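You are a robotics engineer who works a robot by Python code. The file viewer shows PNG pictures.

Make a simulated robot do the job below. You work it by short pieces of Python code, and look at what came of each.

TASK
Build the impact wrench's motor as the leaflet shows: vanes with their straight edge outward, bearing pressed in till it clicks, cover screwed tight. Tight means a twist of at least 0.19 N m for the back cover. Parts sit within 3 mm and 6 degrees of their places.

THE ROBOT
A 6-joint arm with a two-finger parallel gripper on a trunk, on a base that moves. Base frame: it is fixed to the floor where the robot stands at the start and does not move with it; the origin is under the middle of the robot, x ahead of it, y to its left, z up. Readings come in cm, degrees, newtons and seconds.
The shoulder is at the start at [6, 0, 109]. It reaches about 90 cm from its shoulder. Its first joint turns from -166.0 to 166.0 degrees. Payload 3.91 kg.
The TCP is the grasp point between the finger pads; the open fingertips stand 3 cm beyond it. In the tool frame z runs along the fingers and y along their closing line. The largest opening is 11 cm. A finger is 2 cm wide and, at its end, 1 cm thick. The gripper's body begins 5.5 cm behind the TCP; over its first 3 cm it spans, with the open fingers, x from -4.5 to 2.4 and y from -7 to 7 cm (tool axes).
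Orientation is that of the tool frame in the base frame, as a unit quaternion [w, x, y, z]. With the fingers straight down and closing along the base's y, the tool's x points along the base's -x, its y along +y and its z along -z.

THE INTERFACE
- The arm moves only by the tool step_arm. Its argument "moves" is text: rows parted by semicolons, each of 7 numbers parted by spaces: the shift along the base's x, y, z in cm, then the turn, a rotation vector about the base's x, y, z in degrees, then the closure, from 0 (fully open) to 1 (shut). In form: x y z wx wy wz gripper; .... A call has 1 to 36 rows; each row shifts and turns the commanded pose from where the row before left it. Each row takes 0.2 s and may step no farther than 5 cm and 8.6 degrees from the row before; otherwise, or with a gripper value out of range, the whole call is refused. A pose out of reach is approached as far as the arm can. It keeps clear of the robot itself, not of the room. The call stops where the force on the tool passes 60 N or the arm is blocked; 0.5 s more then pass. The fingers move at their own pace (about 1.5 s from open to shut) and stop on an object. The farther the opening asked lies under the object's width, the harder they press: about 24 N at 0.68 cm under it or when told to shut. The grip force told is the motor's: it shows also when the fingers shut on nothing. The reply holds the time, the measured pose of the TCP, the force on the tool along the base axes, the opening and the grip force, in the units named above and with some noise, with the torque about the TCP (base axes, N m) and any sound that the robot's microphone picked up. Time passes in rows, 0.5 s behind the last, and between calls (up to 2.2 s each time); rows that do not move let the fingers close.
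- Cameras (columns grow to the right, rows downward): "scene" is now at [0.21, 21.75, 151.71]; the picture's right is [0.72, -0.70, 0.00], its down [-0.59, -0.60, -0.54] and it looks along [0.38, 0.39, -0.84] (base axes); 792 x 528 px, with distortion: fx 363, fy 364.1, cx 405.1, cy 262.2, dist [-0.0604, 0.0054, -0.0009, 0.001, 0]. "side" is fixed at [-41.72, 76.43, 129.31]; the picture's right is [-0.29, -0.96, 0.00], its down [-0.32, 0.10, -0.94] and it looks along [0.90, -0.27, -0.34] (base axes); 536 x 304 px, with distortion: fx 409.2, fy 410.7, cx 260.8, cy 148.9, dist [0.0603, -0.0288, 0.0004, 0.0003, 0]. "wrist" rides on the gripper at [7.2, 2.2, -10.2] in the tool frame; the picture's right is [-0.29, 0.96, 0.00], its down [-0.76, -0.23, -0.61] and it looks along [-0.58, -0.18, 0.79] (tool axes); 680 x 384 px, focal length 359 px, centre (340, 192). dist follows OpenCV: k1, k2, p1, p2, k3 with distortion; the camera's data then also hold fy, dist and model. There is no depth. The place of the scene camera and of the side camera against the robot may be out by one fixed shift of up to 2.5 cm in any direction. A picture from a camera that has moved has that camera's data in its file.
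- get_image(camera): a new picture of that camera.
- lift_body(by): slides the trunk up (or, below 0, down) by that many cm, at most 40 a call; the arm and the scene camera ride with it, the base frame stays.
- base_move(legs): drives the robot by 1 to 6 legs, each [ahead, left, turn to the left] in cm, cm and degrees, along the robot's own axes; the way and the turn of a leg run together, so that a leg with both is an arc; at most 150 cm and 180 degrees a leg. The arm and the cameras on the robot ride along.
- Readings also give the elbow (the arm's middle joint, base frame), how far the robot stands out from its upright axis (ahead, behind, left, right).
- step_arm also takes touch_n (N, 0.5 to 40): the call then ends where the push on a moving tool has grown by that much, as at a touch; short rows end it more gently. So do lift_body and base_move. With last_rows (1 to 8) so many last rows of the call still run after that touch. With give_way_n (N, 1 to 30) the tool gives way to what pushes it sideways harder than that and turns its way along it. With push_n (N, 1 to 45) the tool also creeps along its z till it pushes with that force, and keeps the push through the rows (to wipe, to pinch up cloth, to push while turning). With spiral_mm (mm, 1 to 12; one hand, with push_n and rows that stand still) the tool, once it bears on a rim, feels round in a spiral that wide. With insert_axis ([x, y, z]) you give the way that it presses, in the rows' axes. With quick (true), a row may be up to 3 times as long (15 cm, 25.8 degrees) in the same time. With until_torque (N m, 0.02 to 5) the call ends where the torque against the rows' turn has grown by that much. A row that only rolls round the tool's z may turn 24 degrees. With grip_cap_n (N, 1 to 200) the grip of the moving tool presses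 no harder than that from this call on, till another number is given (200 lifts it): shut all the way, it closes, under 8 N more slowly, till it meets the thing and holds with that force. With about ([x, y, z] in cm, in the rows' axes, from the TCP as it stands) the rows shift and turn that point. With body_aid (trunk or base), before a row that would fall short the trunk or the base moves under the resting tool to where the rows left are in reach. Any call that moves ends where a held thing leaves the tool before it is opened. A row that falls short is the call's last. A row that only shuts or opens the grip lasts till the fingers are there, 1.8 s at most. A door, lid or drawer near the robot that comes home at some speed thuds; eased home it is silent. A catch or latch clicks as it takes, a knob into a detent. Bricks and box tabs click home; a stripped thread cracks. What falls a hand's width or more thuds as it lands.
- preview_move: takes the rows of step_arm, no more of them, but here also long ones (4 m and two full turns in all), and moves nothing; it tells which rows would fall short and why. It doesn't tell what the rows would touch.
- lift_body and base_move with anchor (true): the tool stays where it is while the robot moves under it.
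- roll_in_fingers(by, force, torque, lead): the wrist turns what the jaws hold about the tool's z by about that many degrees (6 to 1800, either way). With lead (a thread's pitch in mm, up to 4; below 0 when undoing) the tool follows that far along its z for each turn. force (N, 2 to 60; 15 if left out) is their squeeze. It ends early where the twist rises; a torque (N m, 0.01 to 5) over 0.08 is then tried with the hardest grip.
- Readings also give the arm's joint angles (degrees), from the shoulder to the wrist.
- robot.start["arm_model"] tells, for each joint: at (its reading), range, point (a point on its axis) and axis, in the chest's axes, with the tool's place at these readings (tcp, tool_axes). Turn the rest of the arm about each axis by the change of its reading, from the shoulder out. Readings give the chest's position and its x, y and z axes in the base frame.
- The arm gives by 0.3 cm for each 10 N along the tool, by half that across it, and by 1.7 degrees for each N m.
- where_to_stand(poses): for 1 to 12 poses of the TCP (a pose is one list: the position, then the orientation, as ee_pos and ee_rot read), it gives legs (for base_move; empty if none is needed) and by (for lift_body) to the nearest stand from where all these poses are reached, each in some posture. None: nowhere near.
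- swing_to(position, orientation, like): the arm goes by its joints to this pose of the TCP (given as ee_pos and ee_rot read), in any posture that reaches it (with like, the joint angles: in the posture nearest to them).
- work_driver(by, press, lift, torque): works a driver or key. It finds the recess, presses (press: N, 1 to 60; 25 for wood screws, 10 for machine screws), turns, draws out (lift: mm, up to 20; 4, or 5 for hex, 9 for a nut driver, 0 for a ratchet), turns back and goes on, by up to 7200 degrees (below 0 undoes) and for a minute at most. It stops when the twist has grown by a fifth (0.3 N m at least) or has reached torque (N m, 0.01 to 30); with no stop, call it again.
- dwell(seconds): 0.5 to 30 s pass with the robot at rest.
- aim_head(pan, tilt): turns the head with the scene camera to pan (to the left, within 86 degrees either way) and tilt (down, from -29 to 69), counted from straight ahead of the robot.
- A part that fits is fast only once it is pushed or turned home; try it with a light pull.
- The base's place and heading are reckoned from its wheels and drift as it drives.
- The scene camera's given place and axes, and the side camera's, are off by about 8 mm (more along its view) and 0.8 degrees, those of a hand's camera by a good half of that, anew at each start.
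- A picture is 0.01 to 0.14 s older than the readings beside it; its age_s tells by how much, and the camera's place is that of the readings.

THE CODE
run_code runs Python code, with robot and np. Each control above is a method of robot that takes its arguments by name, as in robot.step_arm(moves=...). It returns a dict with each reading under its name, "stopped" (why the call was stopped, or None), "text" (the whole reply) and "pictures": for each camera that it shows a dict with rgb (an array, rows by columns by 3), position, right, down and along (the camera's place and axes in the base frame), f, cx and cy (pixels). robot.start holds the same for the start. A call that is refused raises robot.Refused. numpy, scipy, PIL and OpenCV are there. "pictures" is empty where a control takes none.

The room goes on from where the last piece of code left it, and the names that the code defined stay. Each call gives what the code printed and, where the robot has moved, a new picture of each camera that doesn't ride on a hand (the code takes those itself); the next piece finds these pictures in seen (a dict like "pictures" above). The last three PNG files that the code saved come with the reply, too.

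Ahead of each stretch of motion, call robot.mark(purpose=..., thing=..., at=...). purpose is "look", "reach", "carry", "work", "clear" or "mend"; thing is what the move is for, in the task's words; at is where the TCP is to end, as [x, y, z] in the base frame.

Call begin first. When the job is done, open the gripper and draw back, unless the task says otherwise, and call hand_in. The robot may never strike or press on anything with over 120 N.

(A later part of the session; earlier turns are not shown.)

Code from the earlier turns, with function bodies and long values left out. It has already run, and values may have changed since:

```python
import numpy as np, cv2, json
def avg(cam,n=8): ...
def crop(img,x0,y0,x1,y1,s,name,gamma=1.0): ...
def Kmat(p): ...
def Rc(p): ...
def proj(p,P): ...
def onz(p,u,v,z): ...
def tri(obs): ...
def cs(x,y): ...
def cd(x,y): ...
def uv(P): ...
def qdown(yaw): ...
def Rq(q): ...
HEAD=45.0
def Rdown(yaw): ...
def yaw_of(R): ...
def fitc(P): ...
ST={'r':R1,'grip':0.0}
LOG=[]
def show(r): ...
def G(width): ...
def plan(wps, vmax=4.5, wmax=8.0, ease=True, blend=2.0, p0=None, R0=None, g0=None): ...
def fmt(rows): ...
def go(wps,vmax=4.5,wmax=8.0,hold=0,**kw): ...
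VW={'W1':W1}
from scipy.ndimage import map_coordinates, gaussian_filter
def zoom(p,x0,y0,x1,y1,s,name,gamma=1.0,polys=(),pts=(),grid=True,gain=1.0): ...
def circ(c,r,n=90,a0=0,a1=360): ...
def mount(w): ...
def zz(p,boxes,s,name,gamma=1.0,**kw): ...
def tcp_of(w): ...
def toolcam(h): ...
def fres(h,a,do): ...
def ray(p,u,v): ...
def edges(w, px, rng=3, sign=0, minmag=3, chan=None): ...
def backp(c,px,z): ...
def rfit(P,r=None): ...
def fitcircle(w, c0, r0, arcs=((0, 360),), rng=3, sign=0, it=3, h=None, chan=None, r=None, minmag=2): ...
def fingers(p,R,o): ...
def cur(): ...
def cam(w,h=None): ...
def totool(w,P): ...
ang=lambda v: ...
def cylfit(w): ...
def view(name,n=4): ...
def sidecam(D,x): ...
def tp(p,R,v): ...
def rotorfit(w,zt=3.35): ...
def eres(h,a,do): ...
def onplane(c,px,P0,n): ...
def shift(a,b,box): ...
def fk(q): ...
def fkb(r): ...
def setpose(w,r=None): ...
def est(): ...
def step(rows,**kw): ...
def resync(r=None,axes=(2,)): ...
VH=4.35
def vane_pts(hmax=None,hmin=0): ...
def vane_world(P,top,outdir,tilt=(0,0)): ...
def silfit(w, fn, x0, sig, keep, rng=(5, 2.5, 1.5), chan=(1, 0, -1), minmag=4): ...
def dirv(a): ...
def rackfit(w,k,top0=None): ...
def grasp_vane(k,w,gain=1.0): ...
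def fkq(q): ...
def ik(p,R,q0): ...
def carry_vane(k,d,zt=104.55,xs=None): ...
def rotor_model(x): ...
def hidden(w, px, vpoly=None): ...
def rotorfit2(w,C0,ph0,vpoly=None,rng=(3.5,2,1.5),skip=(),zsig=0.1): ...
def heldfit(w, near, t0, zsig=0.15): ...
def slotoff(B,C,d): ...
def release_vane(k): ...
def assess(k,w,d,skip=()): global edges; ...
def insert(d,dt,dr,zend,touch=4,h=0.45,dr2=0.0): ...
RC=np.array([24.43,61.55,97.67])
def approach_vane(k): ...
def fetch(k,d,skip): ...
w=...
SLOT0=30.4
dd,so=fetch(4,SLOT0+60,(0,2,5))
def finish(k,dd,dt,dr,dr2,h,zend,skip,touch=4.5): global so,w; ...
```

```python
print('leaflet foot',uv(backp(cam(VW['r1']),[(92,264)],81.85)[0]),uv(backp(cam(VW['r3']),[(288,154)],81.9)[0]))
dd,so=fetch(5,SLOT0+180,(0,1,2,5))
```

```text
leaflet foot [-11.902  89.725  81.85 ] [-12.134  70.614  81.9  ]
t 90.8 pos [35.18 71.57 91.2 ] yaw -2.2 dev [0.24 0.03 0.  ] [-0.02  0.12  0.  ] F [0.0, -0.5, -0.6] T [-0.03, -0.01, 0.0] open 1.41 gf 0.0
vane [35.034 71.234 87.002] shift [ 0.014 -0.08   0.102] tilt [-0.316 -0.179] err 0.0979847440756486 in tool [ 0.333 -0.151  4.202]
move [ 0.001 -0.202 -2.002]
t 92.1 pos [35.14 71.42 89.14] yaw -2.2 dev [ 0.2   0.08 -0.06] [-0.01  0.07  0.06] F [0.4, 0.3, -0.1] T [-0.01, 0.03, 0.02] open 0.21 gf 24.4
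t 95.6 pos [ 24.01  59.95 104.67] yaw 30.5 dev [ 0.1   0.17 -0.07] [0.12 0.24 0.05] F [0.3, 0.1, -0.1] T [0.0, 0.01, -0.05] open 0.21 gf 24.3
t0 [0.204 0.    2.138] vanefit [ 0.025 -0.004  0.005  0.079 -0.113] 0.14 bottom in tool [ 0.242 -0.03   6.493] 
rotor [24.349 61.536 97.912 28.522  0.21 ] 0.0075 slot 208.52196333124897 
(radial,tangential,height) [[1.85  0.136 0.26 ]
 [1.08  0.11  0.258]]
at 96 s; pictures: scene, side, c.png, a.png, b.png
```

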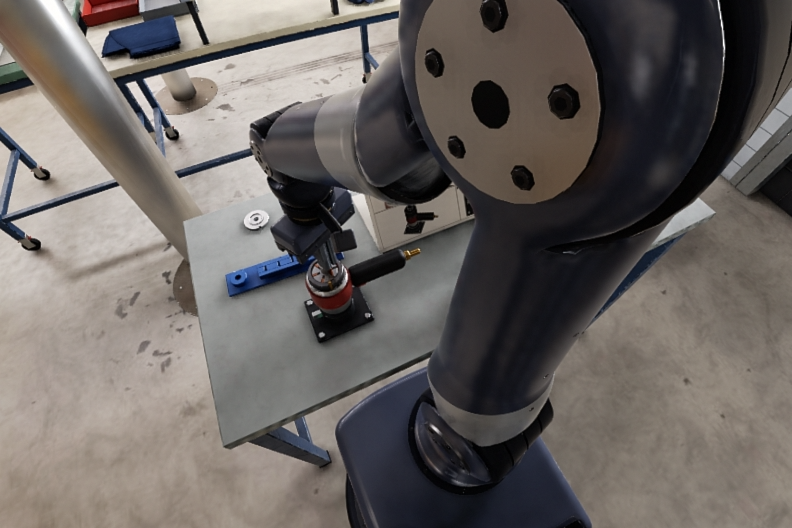

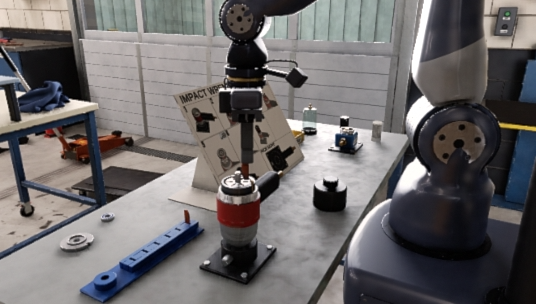

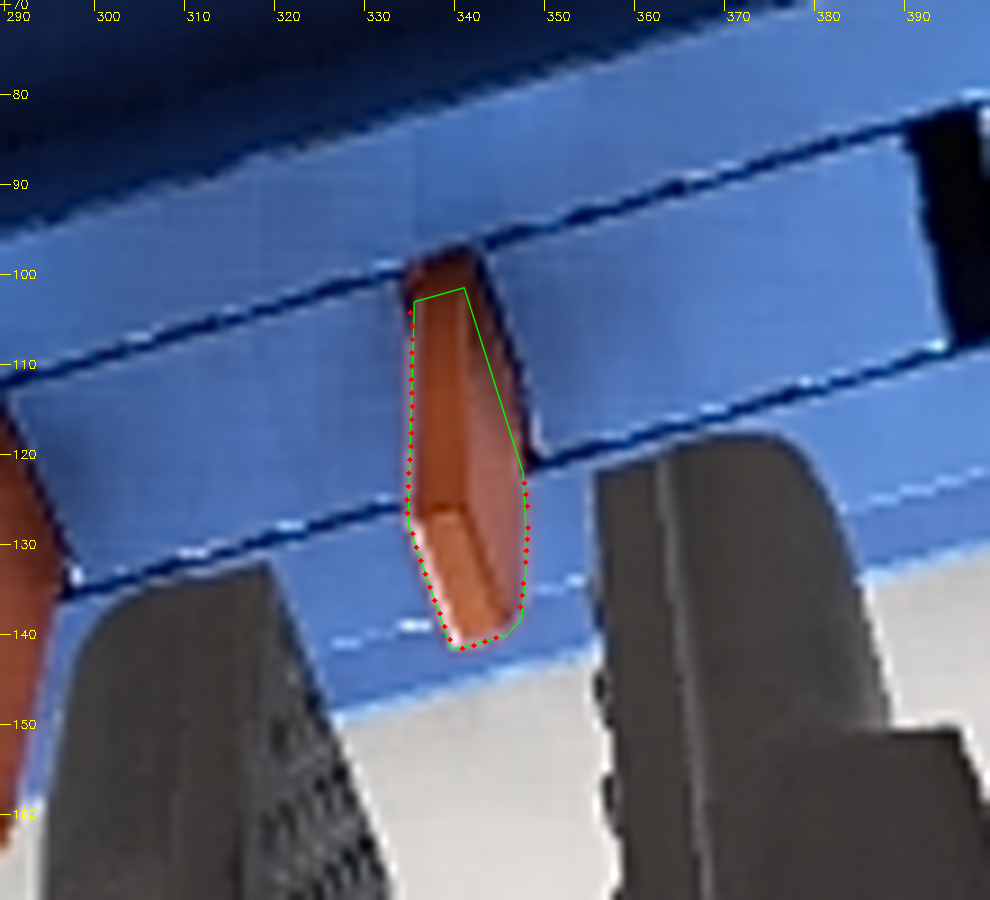

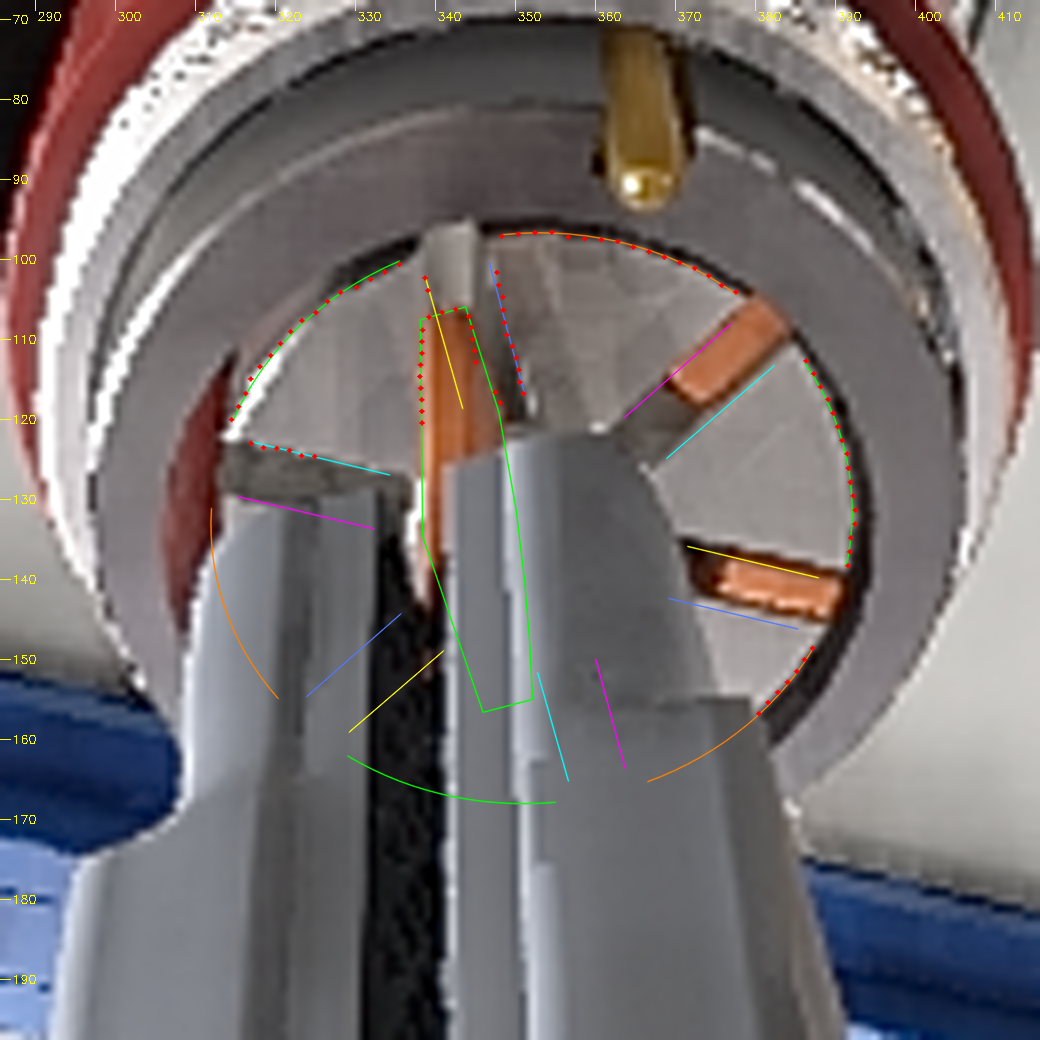

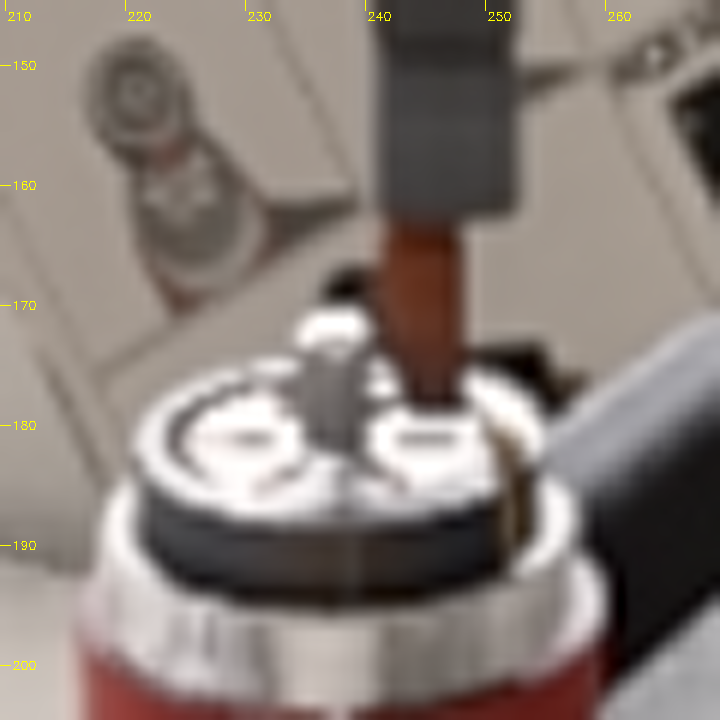

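```python
w=VW['v5_s0']; p,R=w['pose']; c=cam(w)
B=np.array([tp(p,R,(0.235,-0.015,6.49)),tp(p,R,(0.235-0.77,-0.015,6.49))])
for zs in (97.68,97.8):
    xr,Er,pl,er=rotorfit2(w,[RC[0],RC[1],zs],30.4,skip=(0,1,2,3,5),zsig=0.005); print(xr,er)
    for nm,px in (('v2',(376.3,111.3)),('v4',(383.3,141.3)),('slot out',(342.3,98.5)),('slot4',(315,125.7))):
        q=backp(c,[px],zs)[0]-xr[:3]; print(nm,(ang(q)-HEAD)%60,np.linalg.norm(q))
    print(slotoff(B,xr[:3],210.4))
zoom(w,325,88,365,128,24,'a.png',0.9)
```

```text
[24.371 61.637 97.682 29.147  0.194] 0.010020631262599
v2 31.32220903420449 1.8405996115743075
v4 29.155395263431643 1.8008895826077684
slot out 28.78229756709169 2.1538941398158102
slot4 29.091433011147345 2.1054911998197565
[[1.95  0.064 0.492]
 [1.18  0.063 0.493]]
[24.36  61.583 97.801 28.711  0.194] 0.007072917389899791
v2 31.29715263588838 1.846221765340291
v4 29.654846194883078 1.7978889668080262
slot out 28.36267985933023 2.1483745365295945
slot4 28.659867465533637 2.082051027100587
[[1.894 0.062 0.374]
 [1.124 0.061 0.374]]
at 96 s; pictures: a.png
```

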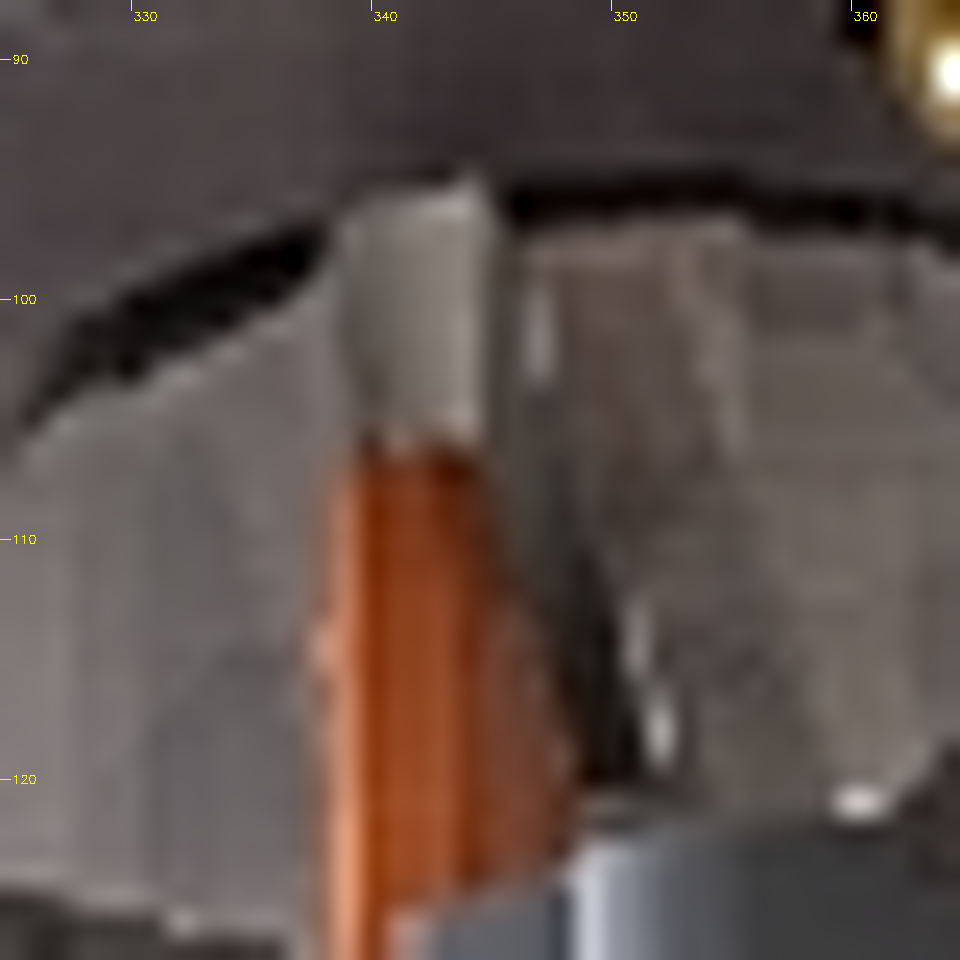

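```python
SLOT0=29.5
finish(5,209.3,-0.09,0,0.14,0.45,101.55,(0,1,2,3,5))
```

```text
t 97.9 pos [ 23.82  59.55 101.51] yaw 30.4 dev [ 0.03 -0.12 -0.11] [ 0.18  0.17 -0.01] F [0.8, -1.5, 1.6] T [-0.02, -0.02, 0.0] open 0.21 gf 24.0
t 99.3 pos [ 23.89  59.72 104.22] yaw 30.6 dev [ 0.11  0.05 -0.08] [-0.07  0.17  0.24] F [0.4, -0.7, -0.4] T [-0.03, 0.0, -0.01] open 1.46 gf 0.1
[24.398 61.642 97.685 30.656  0.221] 0.011115768556682948
at 99 s; pictures: scene, side, a.png, b.png
```

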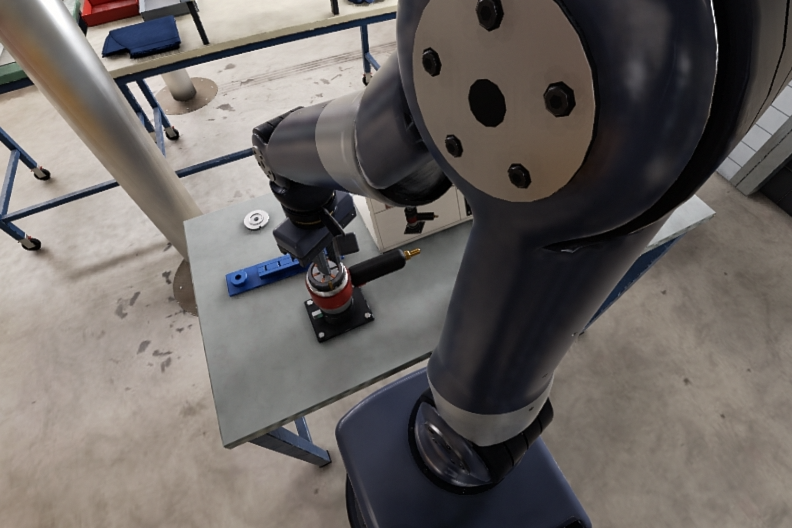

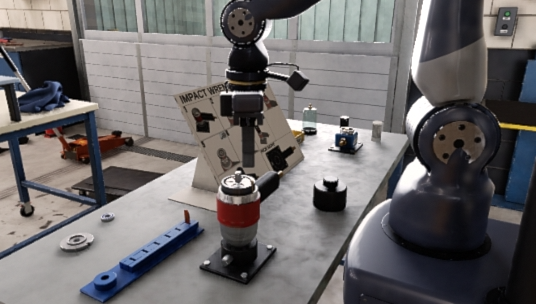

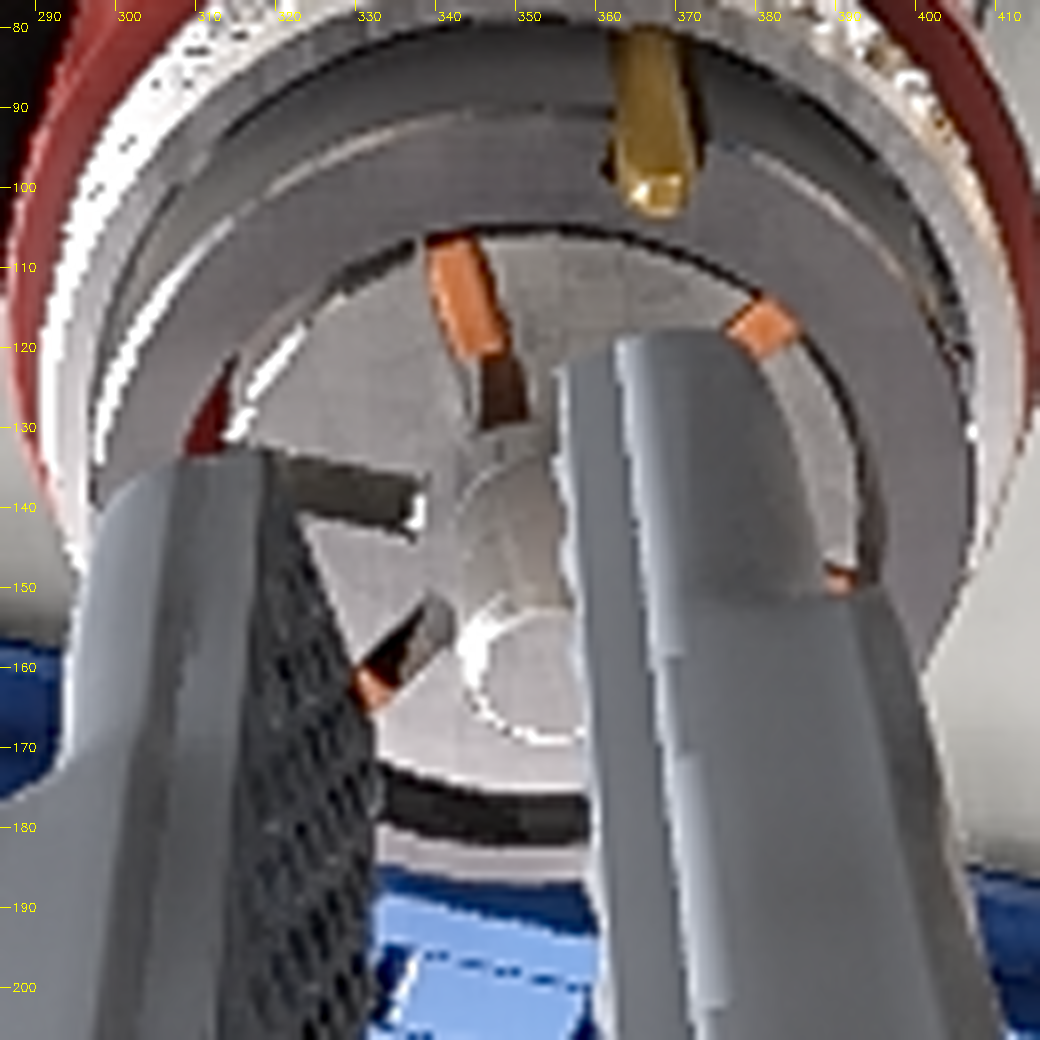

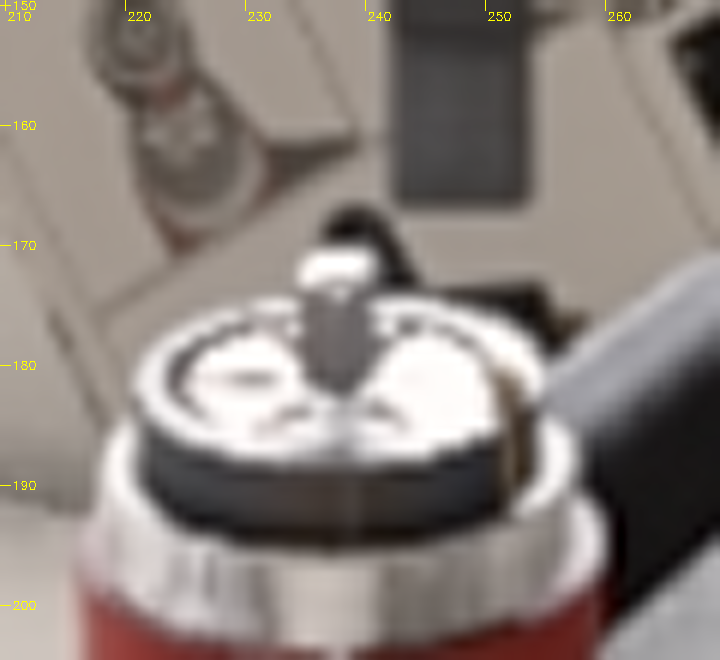

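```python
SLOT0=30.3; RC=np.array([24.43,61.57,97.72]); DEV=np.array([0.06,-0.03,-0.05])
dd,so=fetch(6,SLOT0-120,(0,1,2,3,5))
```

```text
t 101.7 pos [37.7  70.41 91.27] yaw -2.1 dev [0.1  0.49 0.07] [0.27 0.06 0.14] F [0.7, 0.7, 0.5] T [0.01, 0.02, -0.04] open 1.46 gf 0.0
vane [37.974 69.987 87.025] shift [0.005 0.02  0.125] tilt [0.255 0.439] err 0.09066966161171404 in tool [ 0.099 -0.513  4.239]
Traceback (most recent call last):
  File "code66", line 3, in <module>
    dd,so=fetch(6,SLOT0-120,(0,1,2,3,5))
          ~~~~~^^^^^^^^^^^^^^^^^^^^^^^^^
  File "code59", line 14, in fetch
    assert w['err']<0.35 and abs(t[1])<0.45 and abs(t[0])<0.7 and 3.7<t[2]<4.7
           ^^^^^^^^^^^^^^^^^^^^^^^^^^^^^^^^^^^^^^^^^^^^^^^^^^^^^^^^^^^^^^^^^^^
AssertionError
at 102 s; pictures: scene, side, c.png
```

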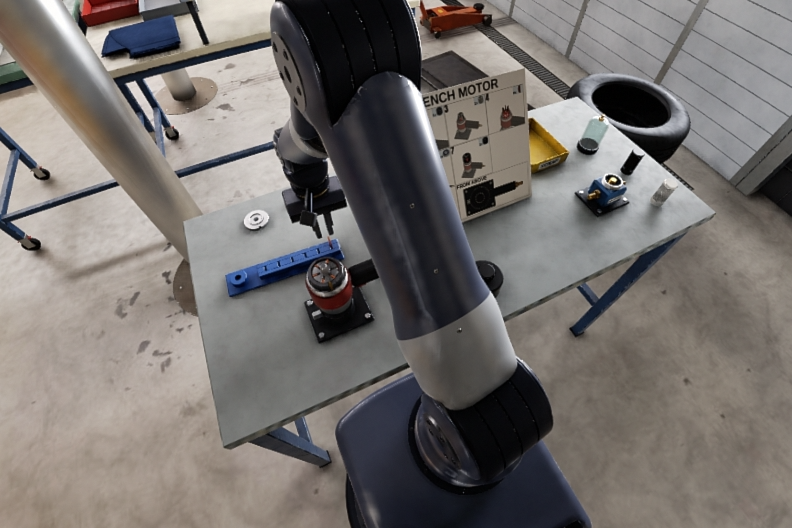

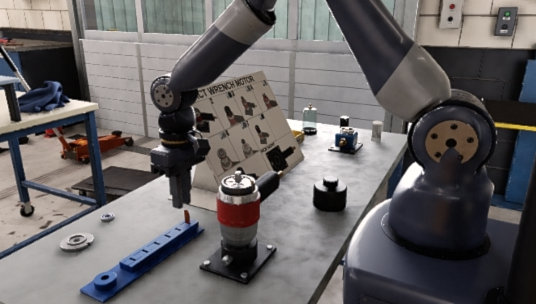

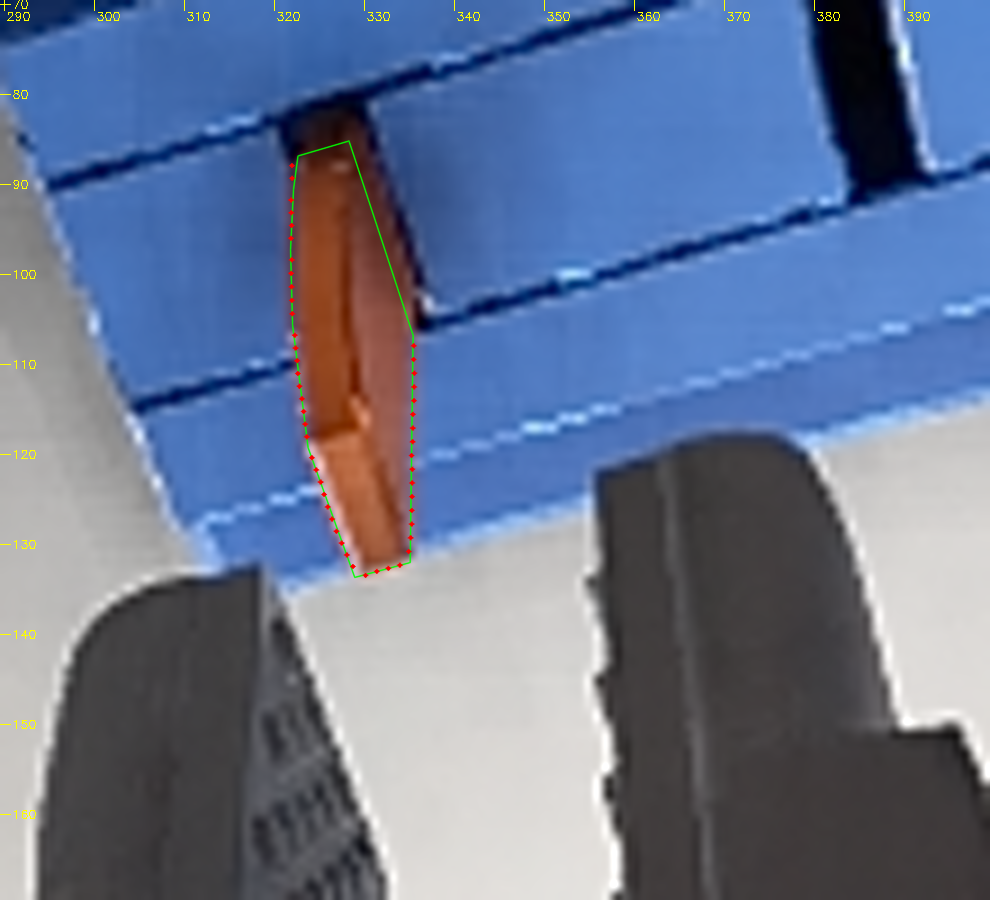

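```python
w=grasp_vane(6,VW['v6_a'],gain=0.82)
assert ST['r']['opening']>0.15 and np.linalg.norm(ST['r']['contact_force'])<4
t=totool(w,VW['v6_a']['vane']); print(t)
w=carry_vane(6,SLOT0-120,zt=97.72+0.5+t[2]+VH+0.08)
dd,so=assess(6,w,SLOT0-120,(0,1,2,3,5))
```

```text
move [ 0.105 -0.467 -2.042]
t 103.3 pos [37.83 69.68 89.12] yaw -2.2 dev [ 0.12  0.23 -0.04] [0.02 0.13 0.07] F [-0.6, -0.3, -0.4] T [0.02, -0.02, -0.01] open 0.22 gf 24.2
[-0.314  0.12   2.091]
t 107.7 pos [ 25.83  60.34 104.65] yaw -89.3 dev [ 0.11  0.07 -0.09] [-0.1  -0.31  0.39] F [-0.3, 0.5, 0.0] T [0.02, 0.02, 0.04] open 0.22 gf 24.2
t0 [-0.314  0.     2.091] vanefit [ 0.082  0.     0.006  0.413 -0.114] 0.19 bottom in tool [-0.218  0.021  6.447] 
rotor [24.366 61.452 97.852 29.099  0.192] 0.0146 slot -90.90069421412038 
(radial,tangential,height) [[2.07  0.319 0.353]
 [1.3   0.298 0.351]]
at 108 s; pictures: scene, side, a.png, b.png
```

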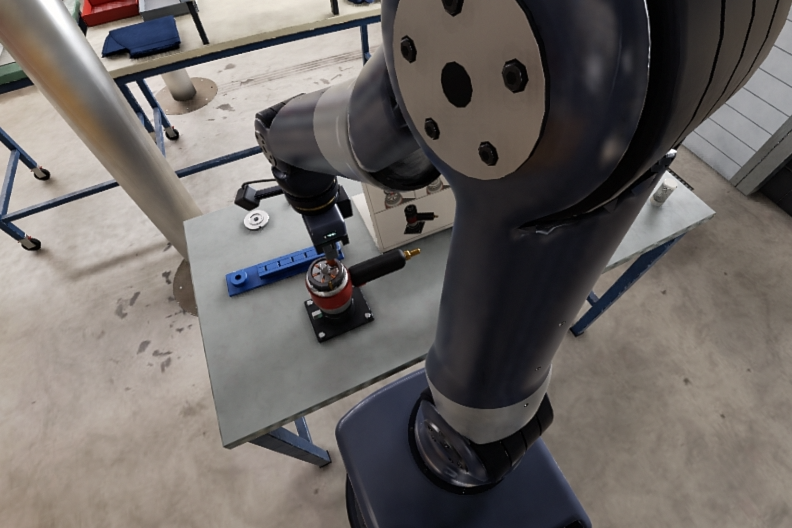

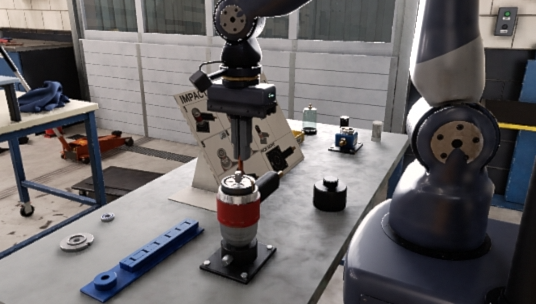

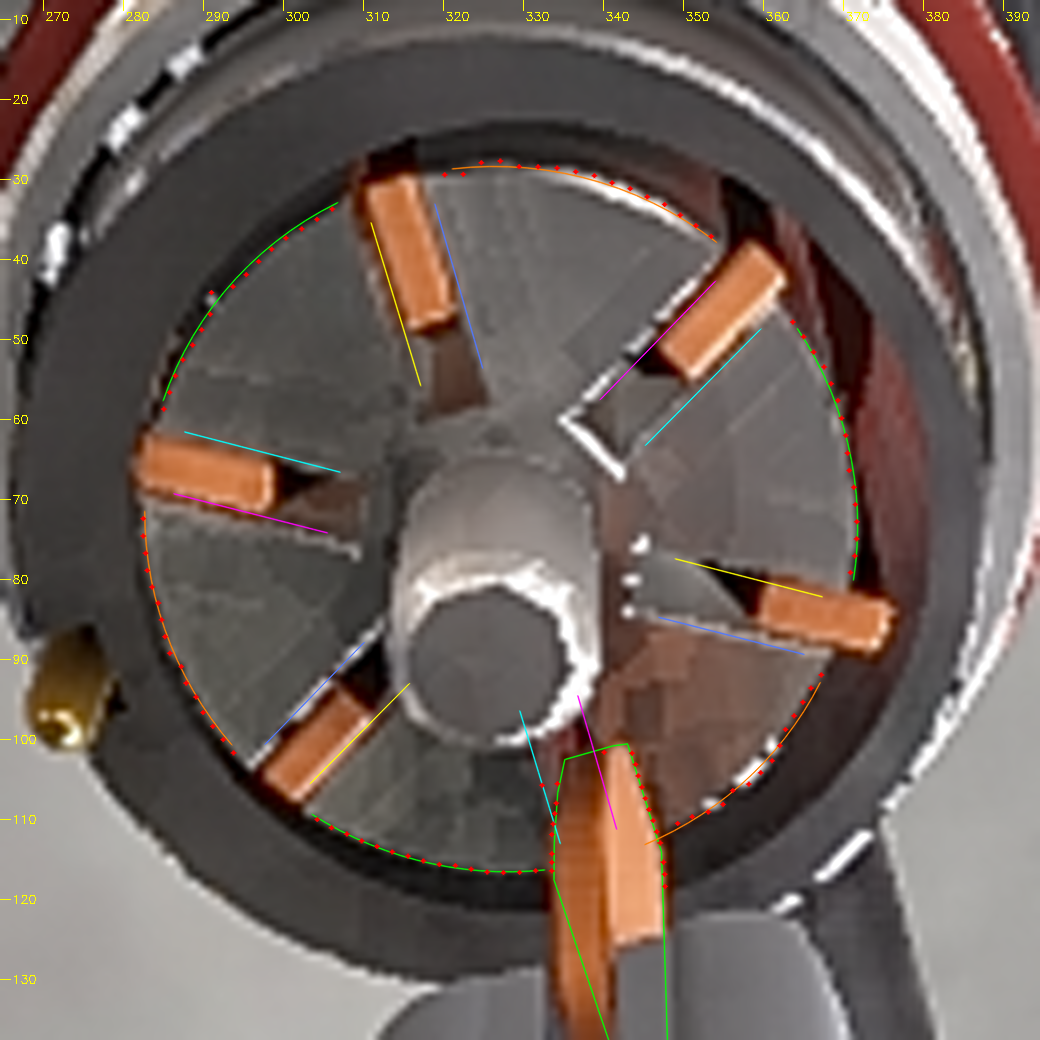

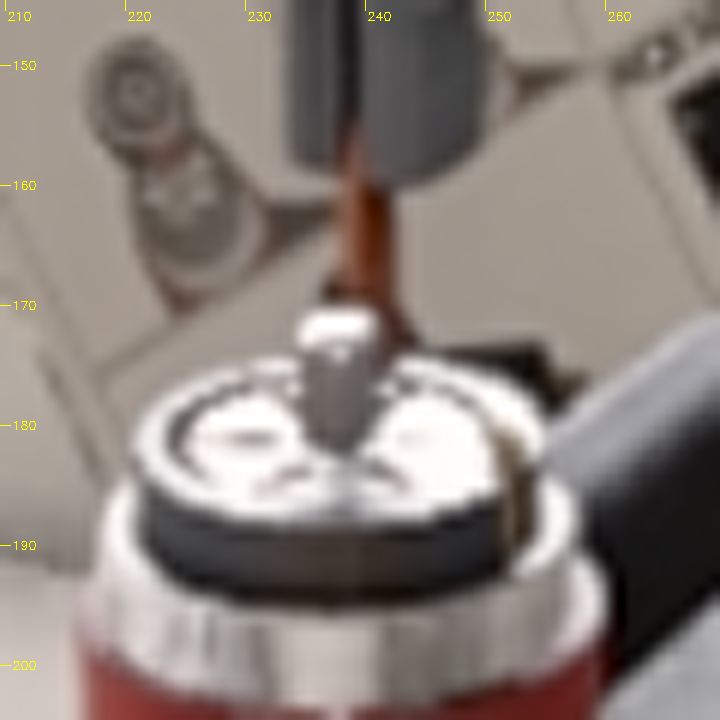

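```python
def vane_tops(w,C,ph,idx):
    c=cam(w); img=w['f32']; out=[]
    for i in idx:
        e=dirv(ph+60*i); n=dirv(ph+60*i+90)
        rr,tt=np.meshgrid(np.arange(1.1,2.75,.02),np.arange(-.4,.401,.02),indexing='ij')
        px=proj(c,C+rr.reshape(-1,1)*e+tt.reshape(-1,1)*n)
        ch=[map_coordinates(img[...,k],[px[:,1],px[:,0]],order=1).reshape(rr.shape) for k in range(3)]
        m=(ch[0]-ch[2]>0.6*np.percentile(ch[0]-ch[2],97))&(ch[0]>0.75*np.percentile(ch[0],92))&(ch[1]>0.45*ch[0])
        if m.sum()<50: continue
        r0,t0=rr[m].mean(),tt[m].mean(); out.append((i,ph+np.degrees(t0/r0),np.percentile(rr[m],1),np.percentile(rr[m],99)))
    return np.array(out)
print(vane_tops(w,w['RC'],30,(0,1,2,3,5)))
s=dirv(dd+90)*(-0.25)+dirv(dd)*(-0.03)
step([[s[0],s[1],-0.08,0,0,0,1]])
w=view('v6_s1'); dd,so=assess(6,w,SLOT0-120,(0,1,2,3,5))
vt=vane_tops(w,w['RC'],30,(0,1,2,3,5)); print(vt,vt[:,1].mean())
```

```text
[[ 0.    29.924  1.54   2.3  ]
 [ 1.    29.603  1.4    2.16 ]
 [ 2.    30.149  1.44   2.2  ]
 [ 3.    31.544  1.42   2.16 ]
 [ 5.    31.172  1.68   2.44 ]]
t 108.3 pos [ 25.66  60.31 104.57] yaw -89.3 dev [ 0.14  0.2  -0.09] [-0.03 -0.29  0.35] F [-0.1, 0.1, -0.2] T [0.03, 0.02, 0.03] open 0.22 gf 23.7
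t0 [-0.314  0.     2.091] vanefit [ 0.09   0.002  0.025  0.393 -0.077] 0.19 bottom in tool [-0.212  0.018  6.466] 
rotor [24.315 61.515 97.834 30.3    0.19 ] 0.0157 slot -89.7 
(radial,tangential,height) [[2.048 0.13  0.271]
 [1.278 0.125 0.27 ]]
[[ 0.    30.067  1.54   2.28 ]
 [ 1.    29.605  1.4    2.168]
 [ 2.    30.115  1.44   2.18 ]
 [ 3.    31.355  1.4    2.16 ]
 [ 5.    31.235  1.66   2.44 ]] 30.475248150431412
at 108 s; pictures: scene, side, a.png, b.png
```

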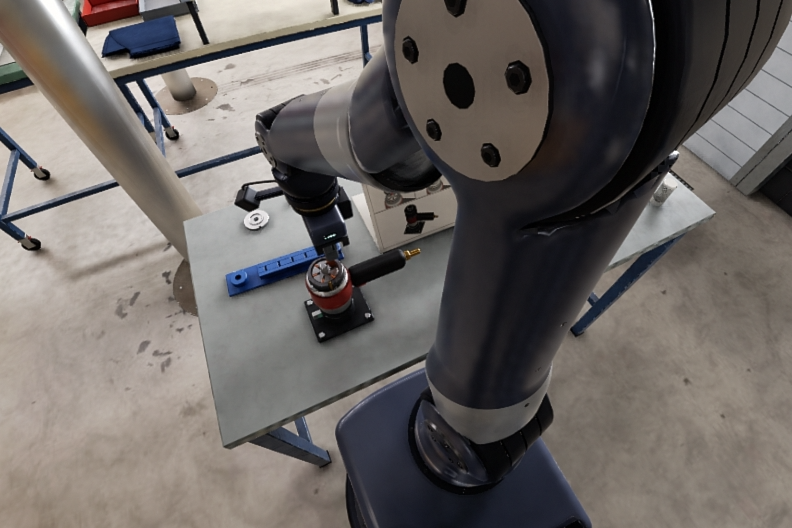

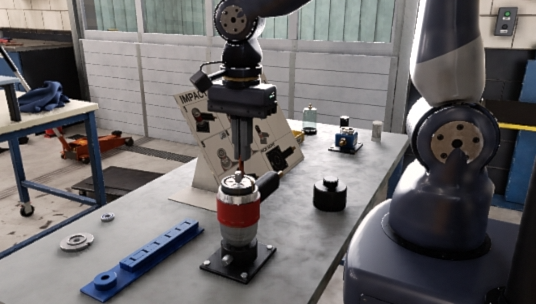

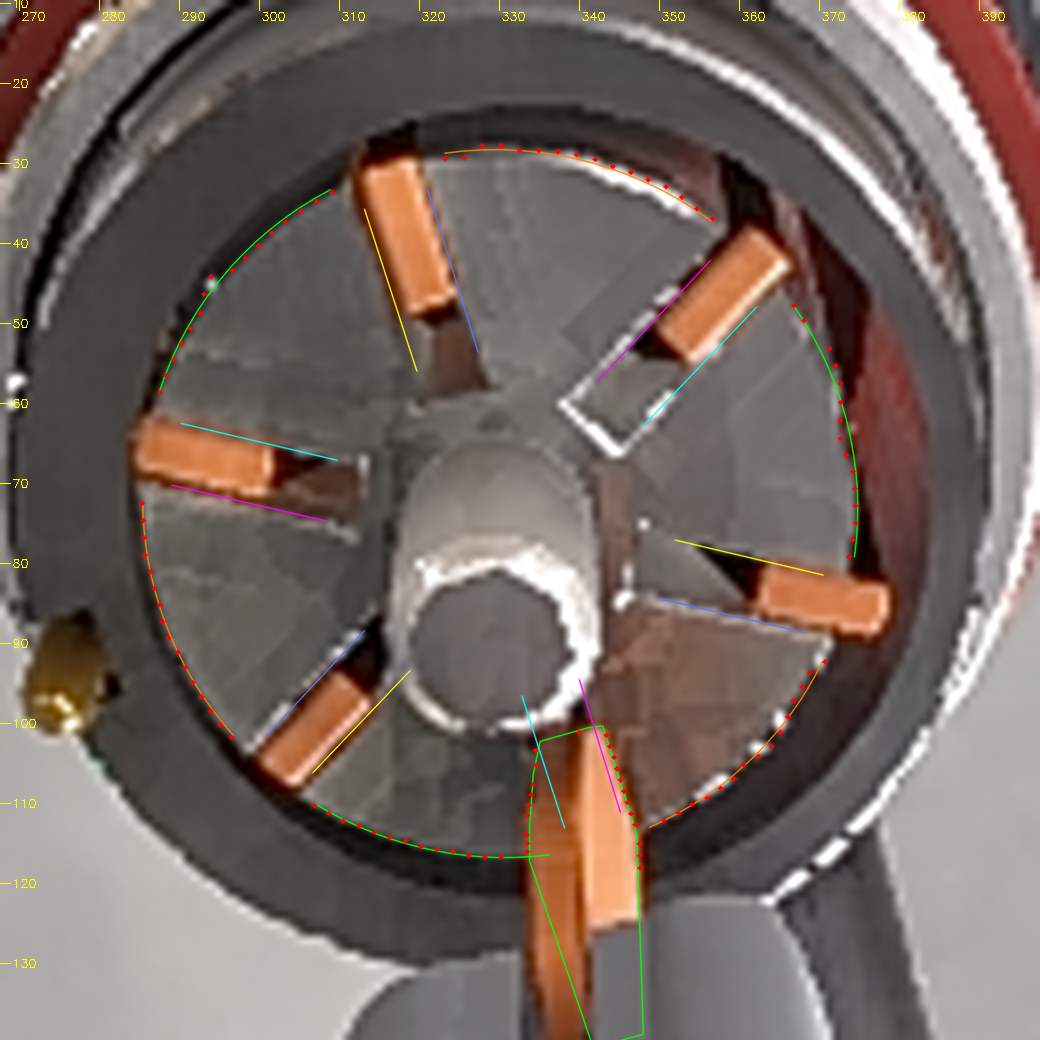

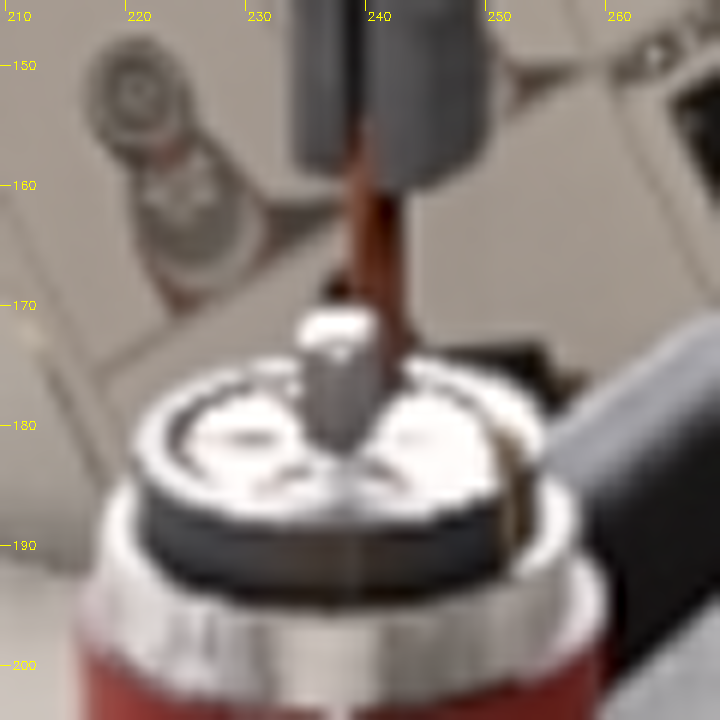

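```python
finish(6,dd,-0.11,0,0.03,0.35,101.1,(0,1,2,3,4,5))
if 'RC' in w: print(vane_tops(w,w['RC'],30.4,range(6)))
```

```text
t 110.6 pos [ 25.6   60.06 101.06] yaw -89.3 dev [ 0.14  0.04 -0.13] [-0.18 -0.35  0.38] F [1.5, -0.2, 0.1] T [-0.03, -0.04, -0.02] open 0.22 gf 23.8
t 112.3 pos [ 25.58  60.02 104.2 ] yaw -89.7 dev [ 0.11  0.   -0.1 ] [ 0.   -0.34  0.03] F [0.2, 0.2, -0.4] T [0.03, -0.01, 0.05] open 1.41 gf 0.1
[24.344 61.451 97.835 30.3    0.19 ] 0.014531884641865389
[[ 0.    29.633  1.54   2.3  ]
 [ 1.    29.21   1.4    2.16 ]
 [ 2.    29.98   1.44   2.18 ]
 [ 3.    30.57   1.4    2.16 ]
 [ 4.    30.089  1.52   2.28 ]
 [ 5.    29.752  1.68   2.44 ]]
at 112 s; pictures: scene, side, a.png, b.png
```

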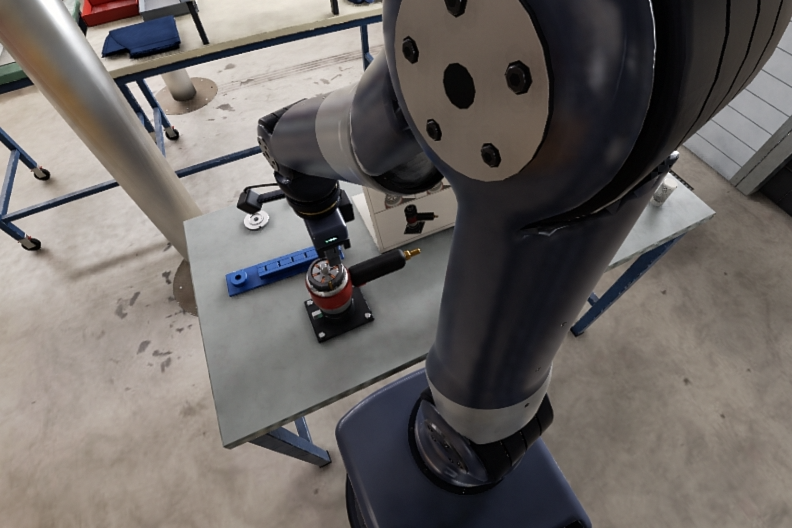

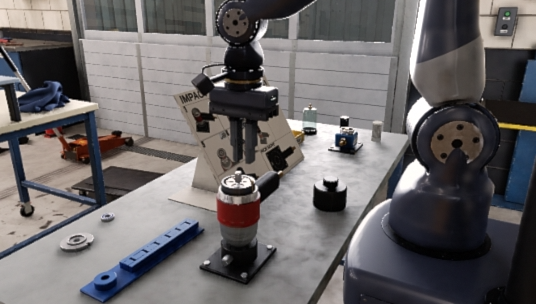

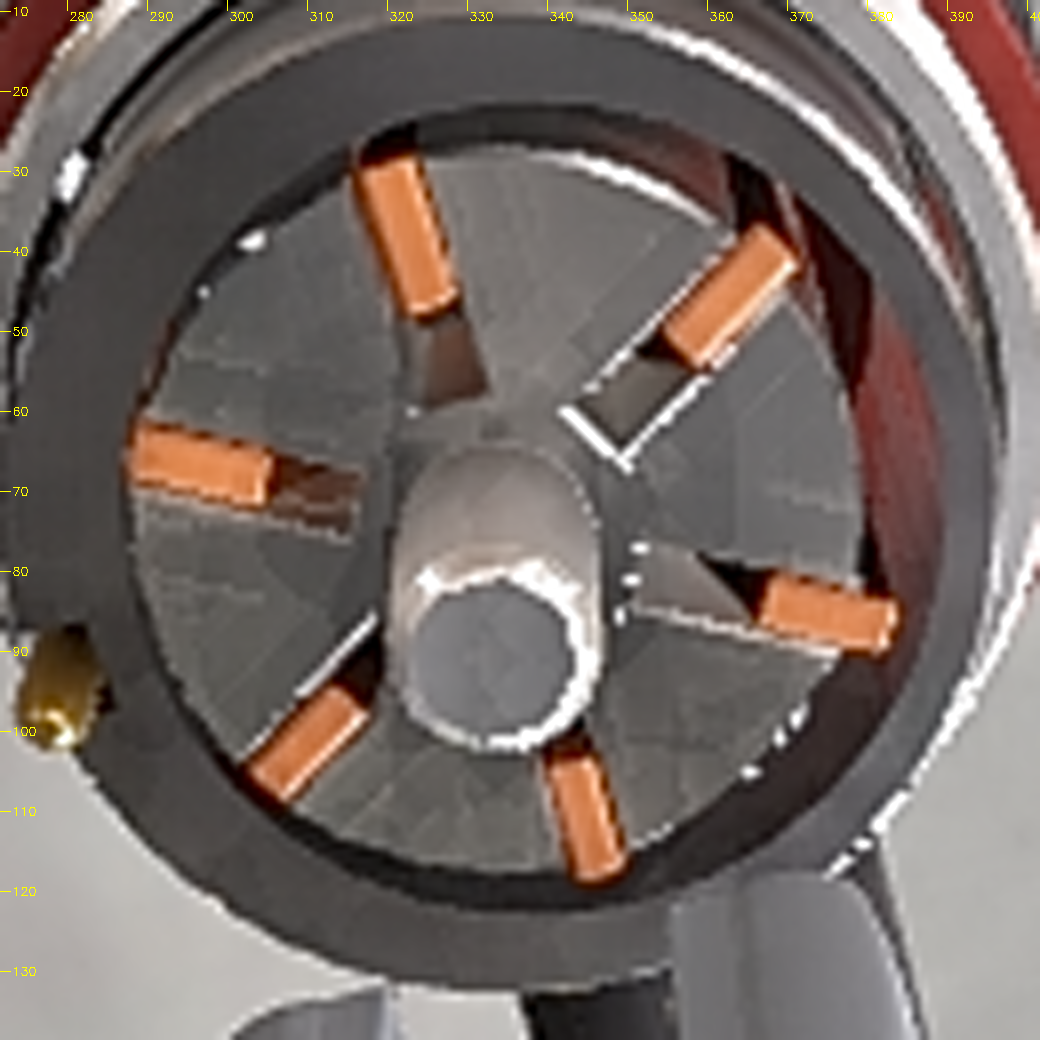

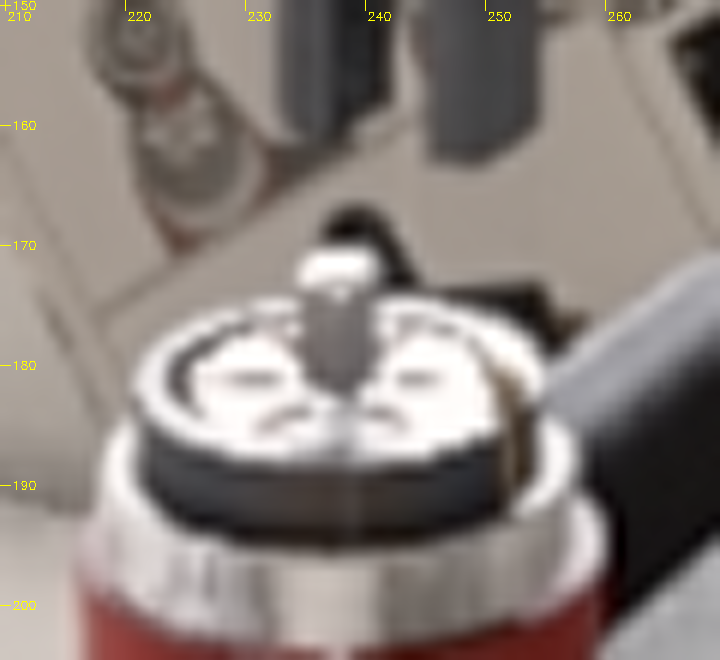

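```python
robot.mark(purpose='mend',thing='rotor, to press vane 3 home in its slot',at=[24.38,61.47,101.7])
p,R=cur(); t=p+[-1.22,1.42,0]
a=t.copy(); a[2]=103.2; t[2]=101.75
rows=plan([(a,None,G(2.1)),(t,None,G(2.0))],vmax=1.3)
r=step(np.r_[rows,[[0,0,0,0,0,0,1]]],grip_cap_n=8)
w=view('rt0'); zoom(w,270,70,420,220,6,'a.png',0.7)
```

```text
t 114.4 pos [ 24.32  61.42 101.61] yaw -89.6 dev [ 0.07 -0.01 -0.14] [ 0.21 -0.17  0.05] F [0.6, 0.5, -0.8] T [-0.02, -0.01, 0.03] open 1.18 gf 9.5
at 114 s; pictures: scene, side, a.png
```

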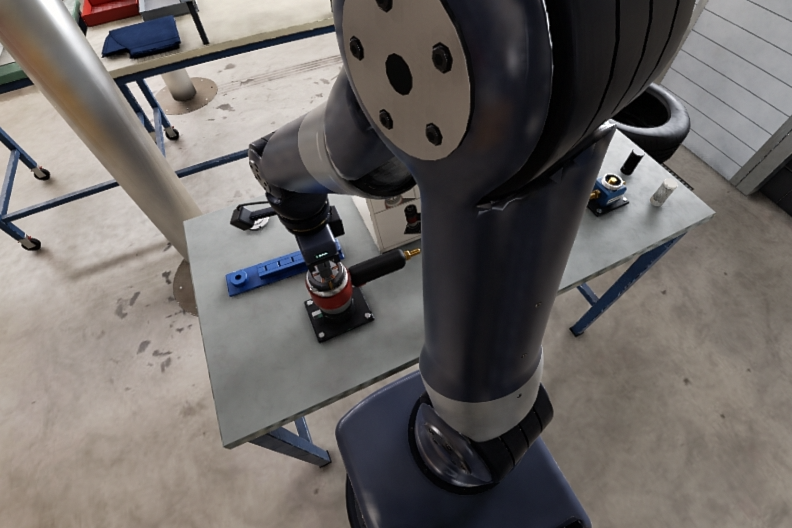

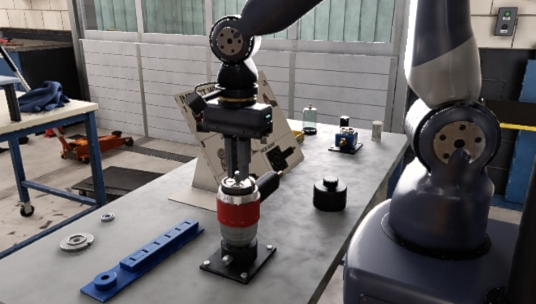

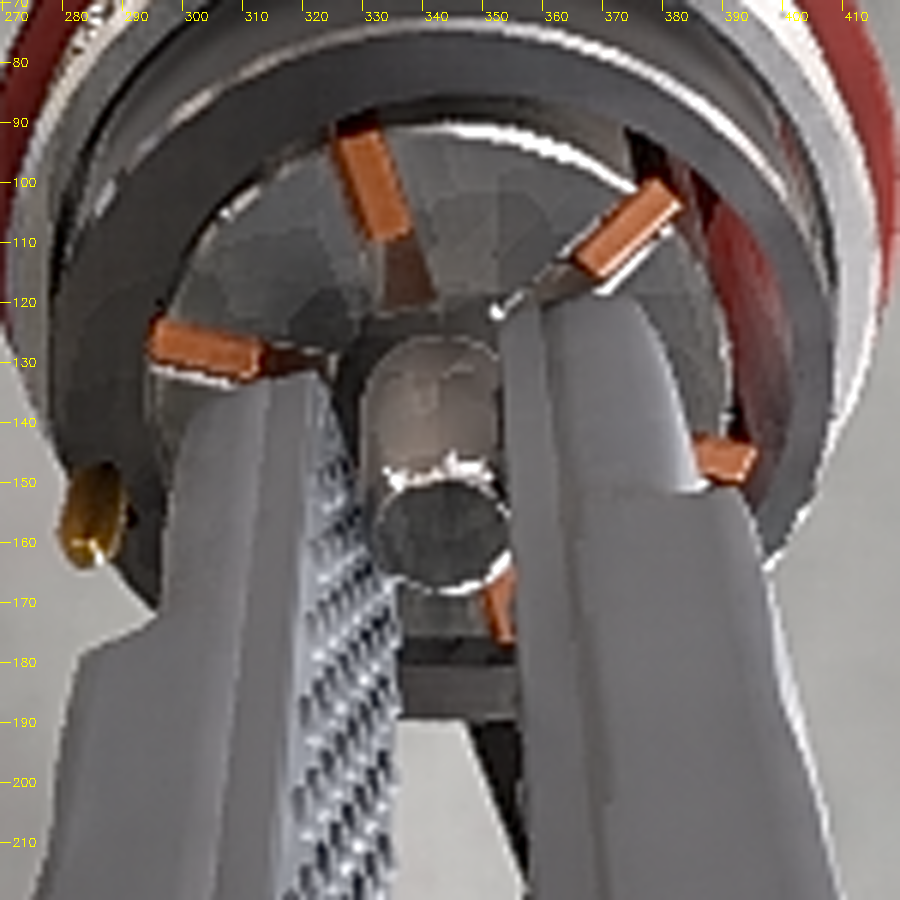

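```python
w=VW['rt0']; p,R=w['pose']
print('shaft in tool',totool(w,backp(cam(w),[(343.2,159)],99.53)[0]))
robot.mark(purpose='work',thing='rotor',at=list(p))
ang_=[6,12]+[16]*9+[12,6]; print(sum(ang_))
ax=-cur()[1].as_matrix()[:,2]
r=step([[0,0,0,*(ax*a),1] for a in ang_],until_torque=0.2)
w=view('rt1'); zoom(w,270,70,420,220,6,'a.png',0.7)
```

```text
shaft in tool [-0.104 -0.05   2.079]
180
t 117.4 pos [ 24.23  61.45 101.57] yaw 90.5 dev [-0.01  0.01 -0.18] [0.26 0.36 0.21] F [0.0, 0.9, 1.3] T [0.01, -0.01, -0.03] open 1.18 gf 9.8
at 117 s; pictures: scene, side, a.png
```

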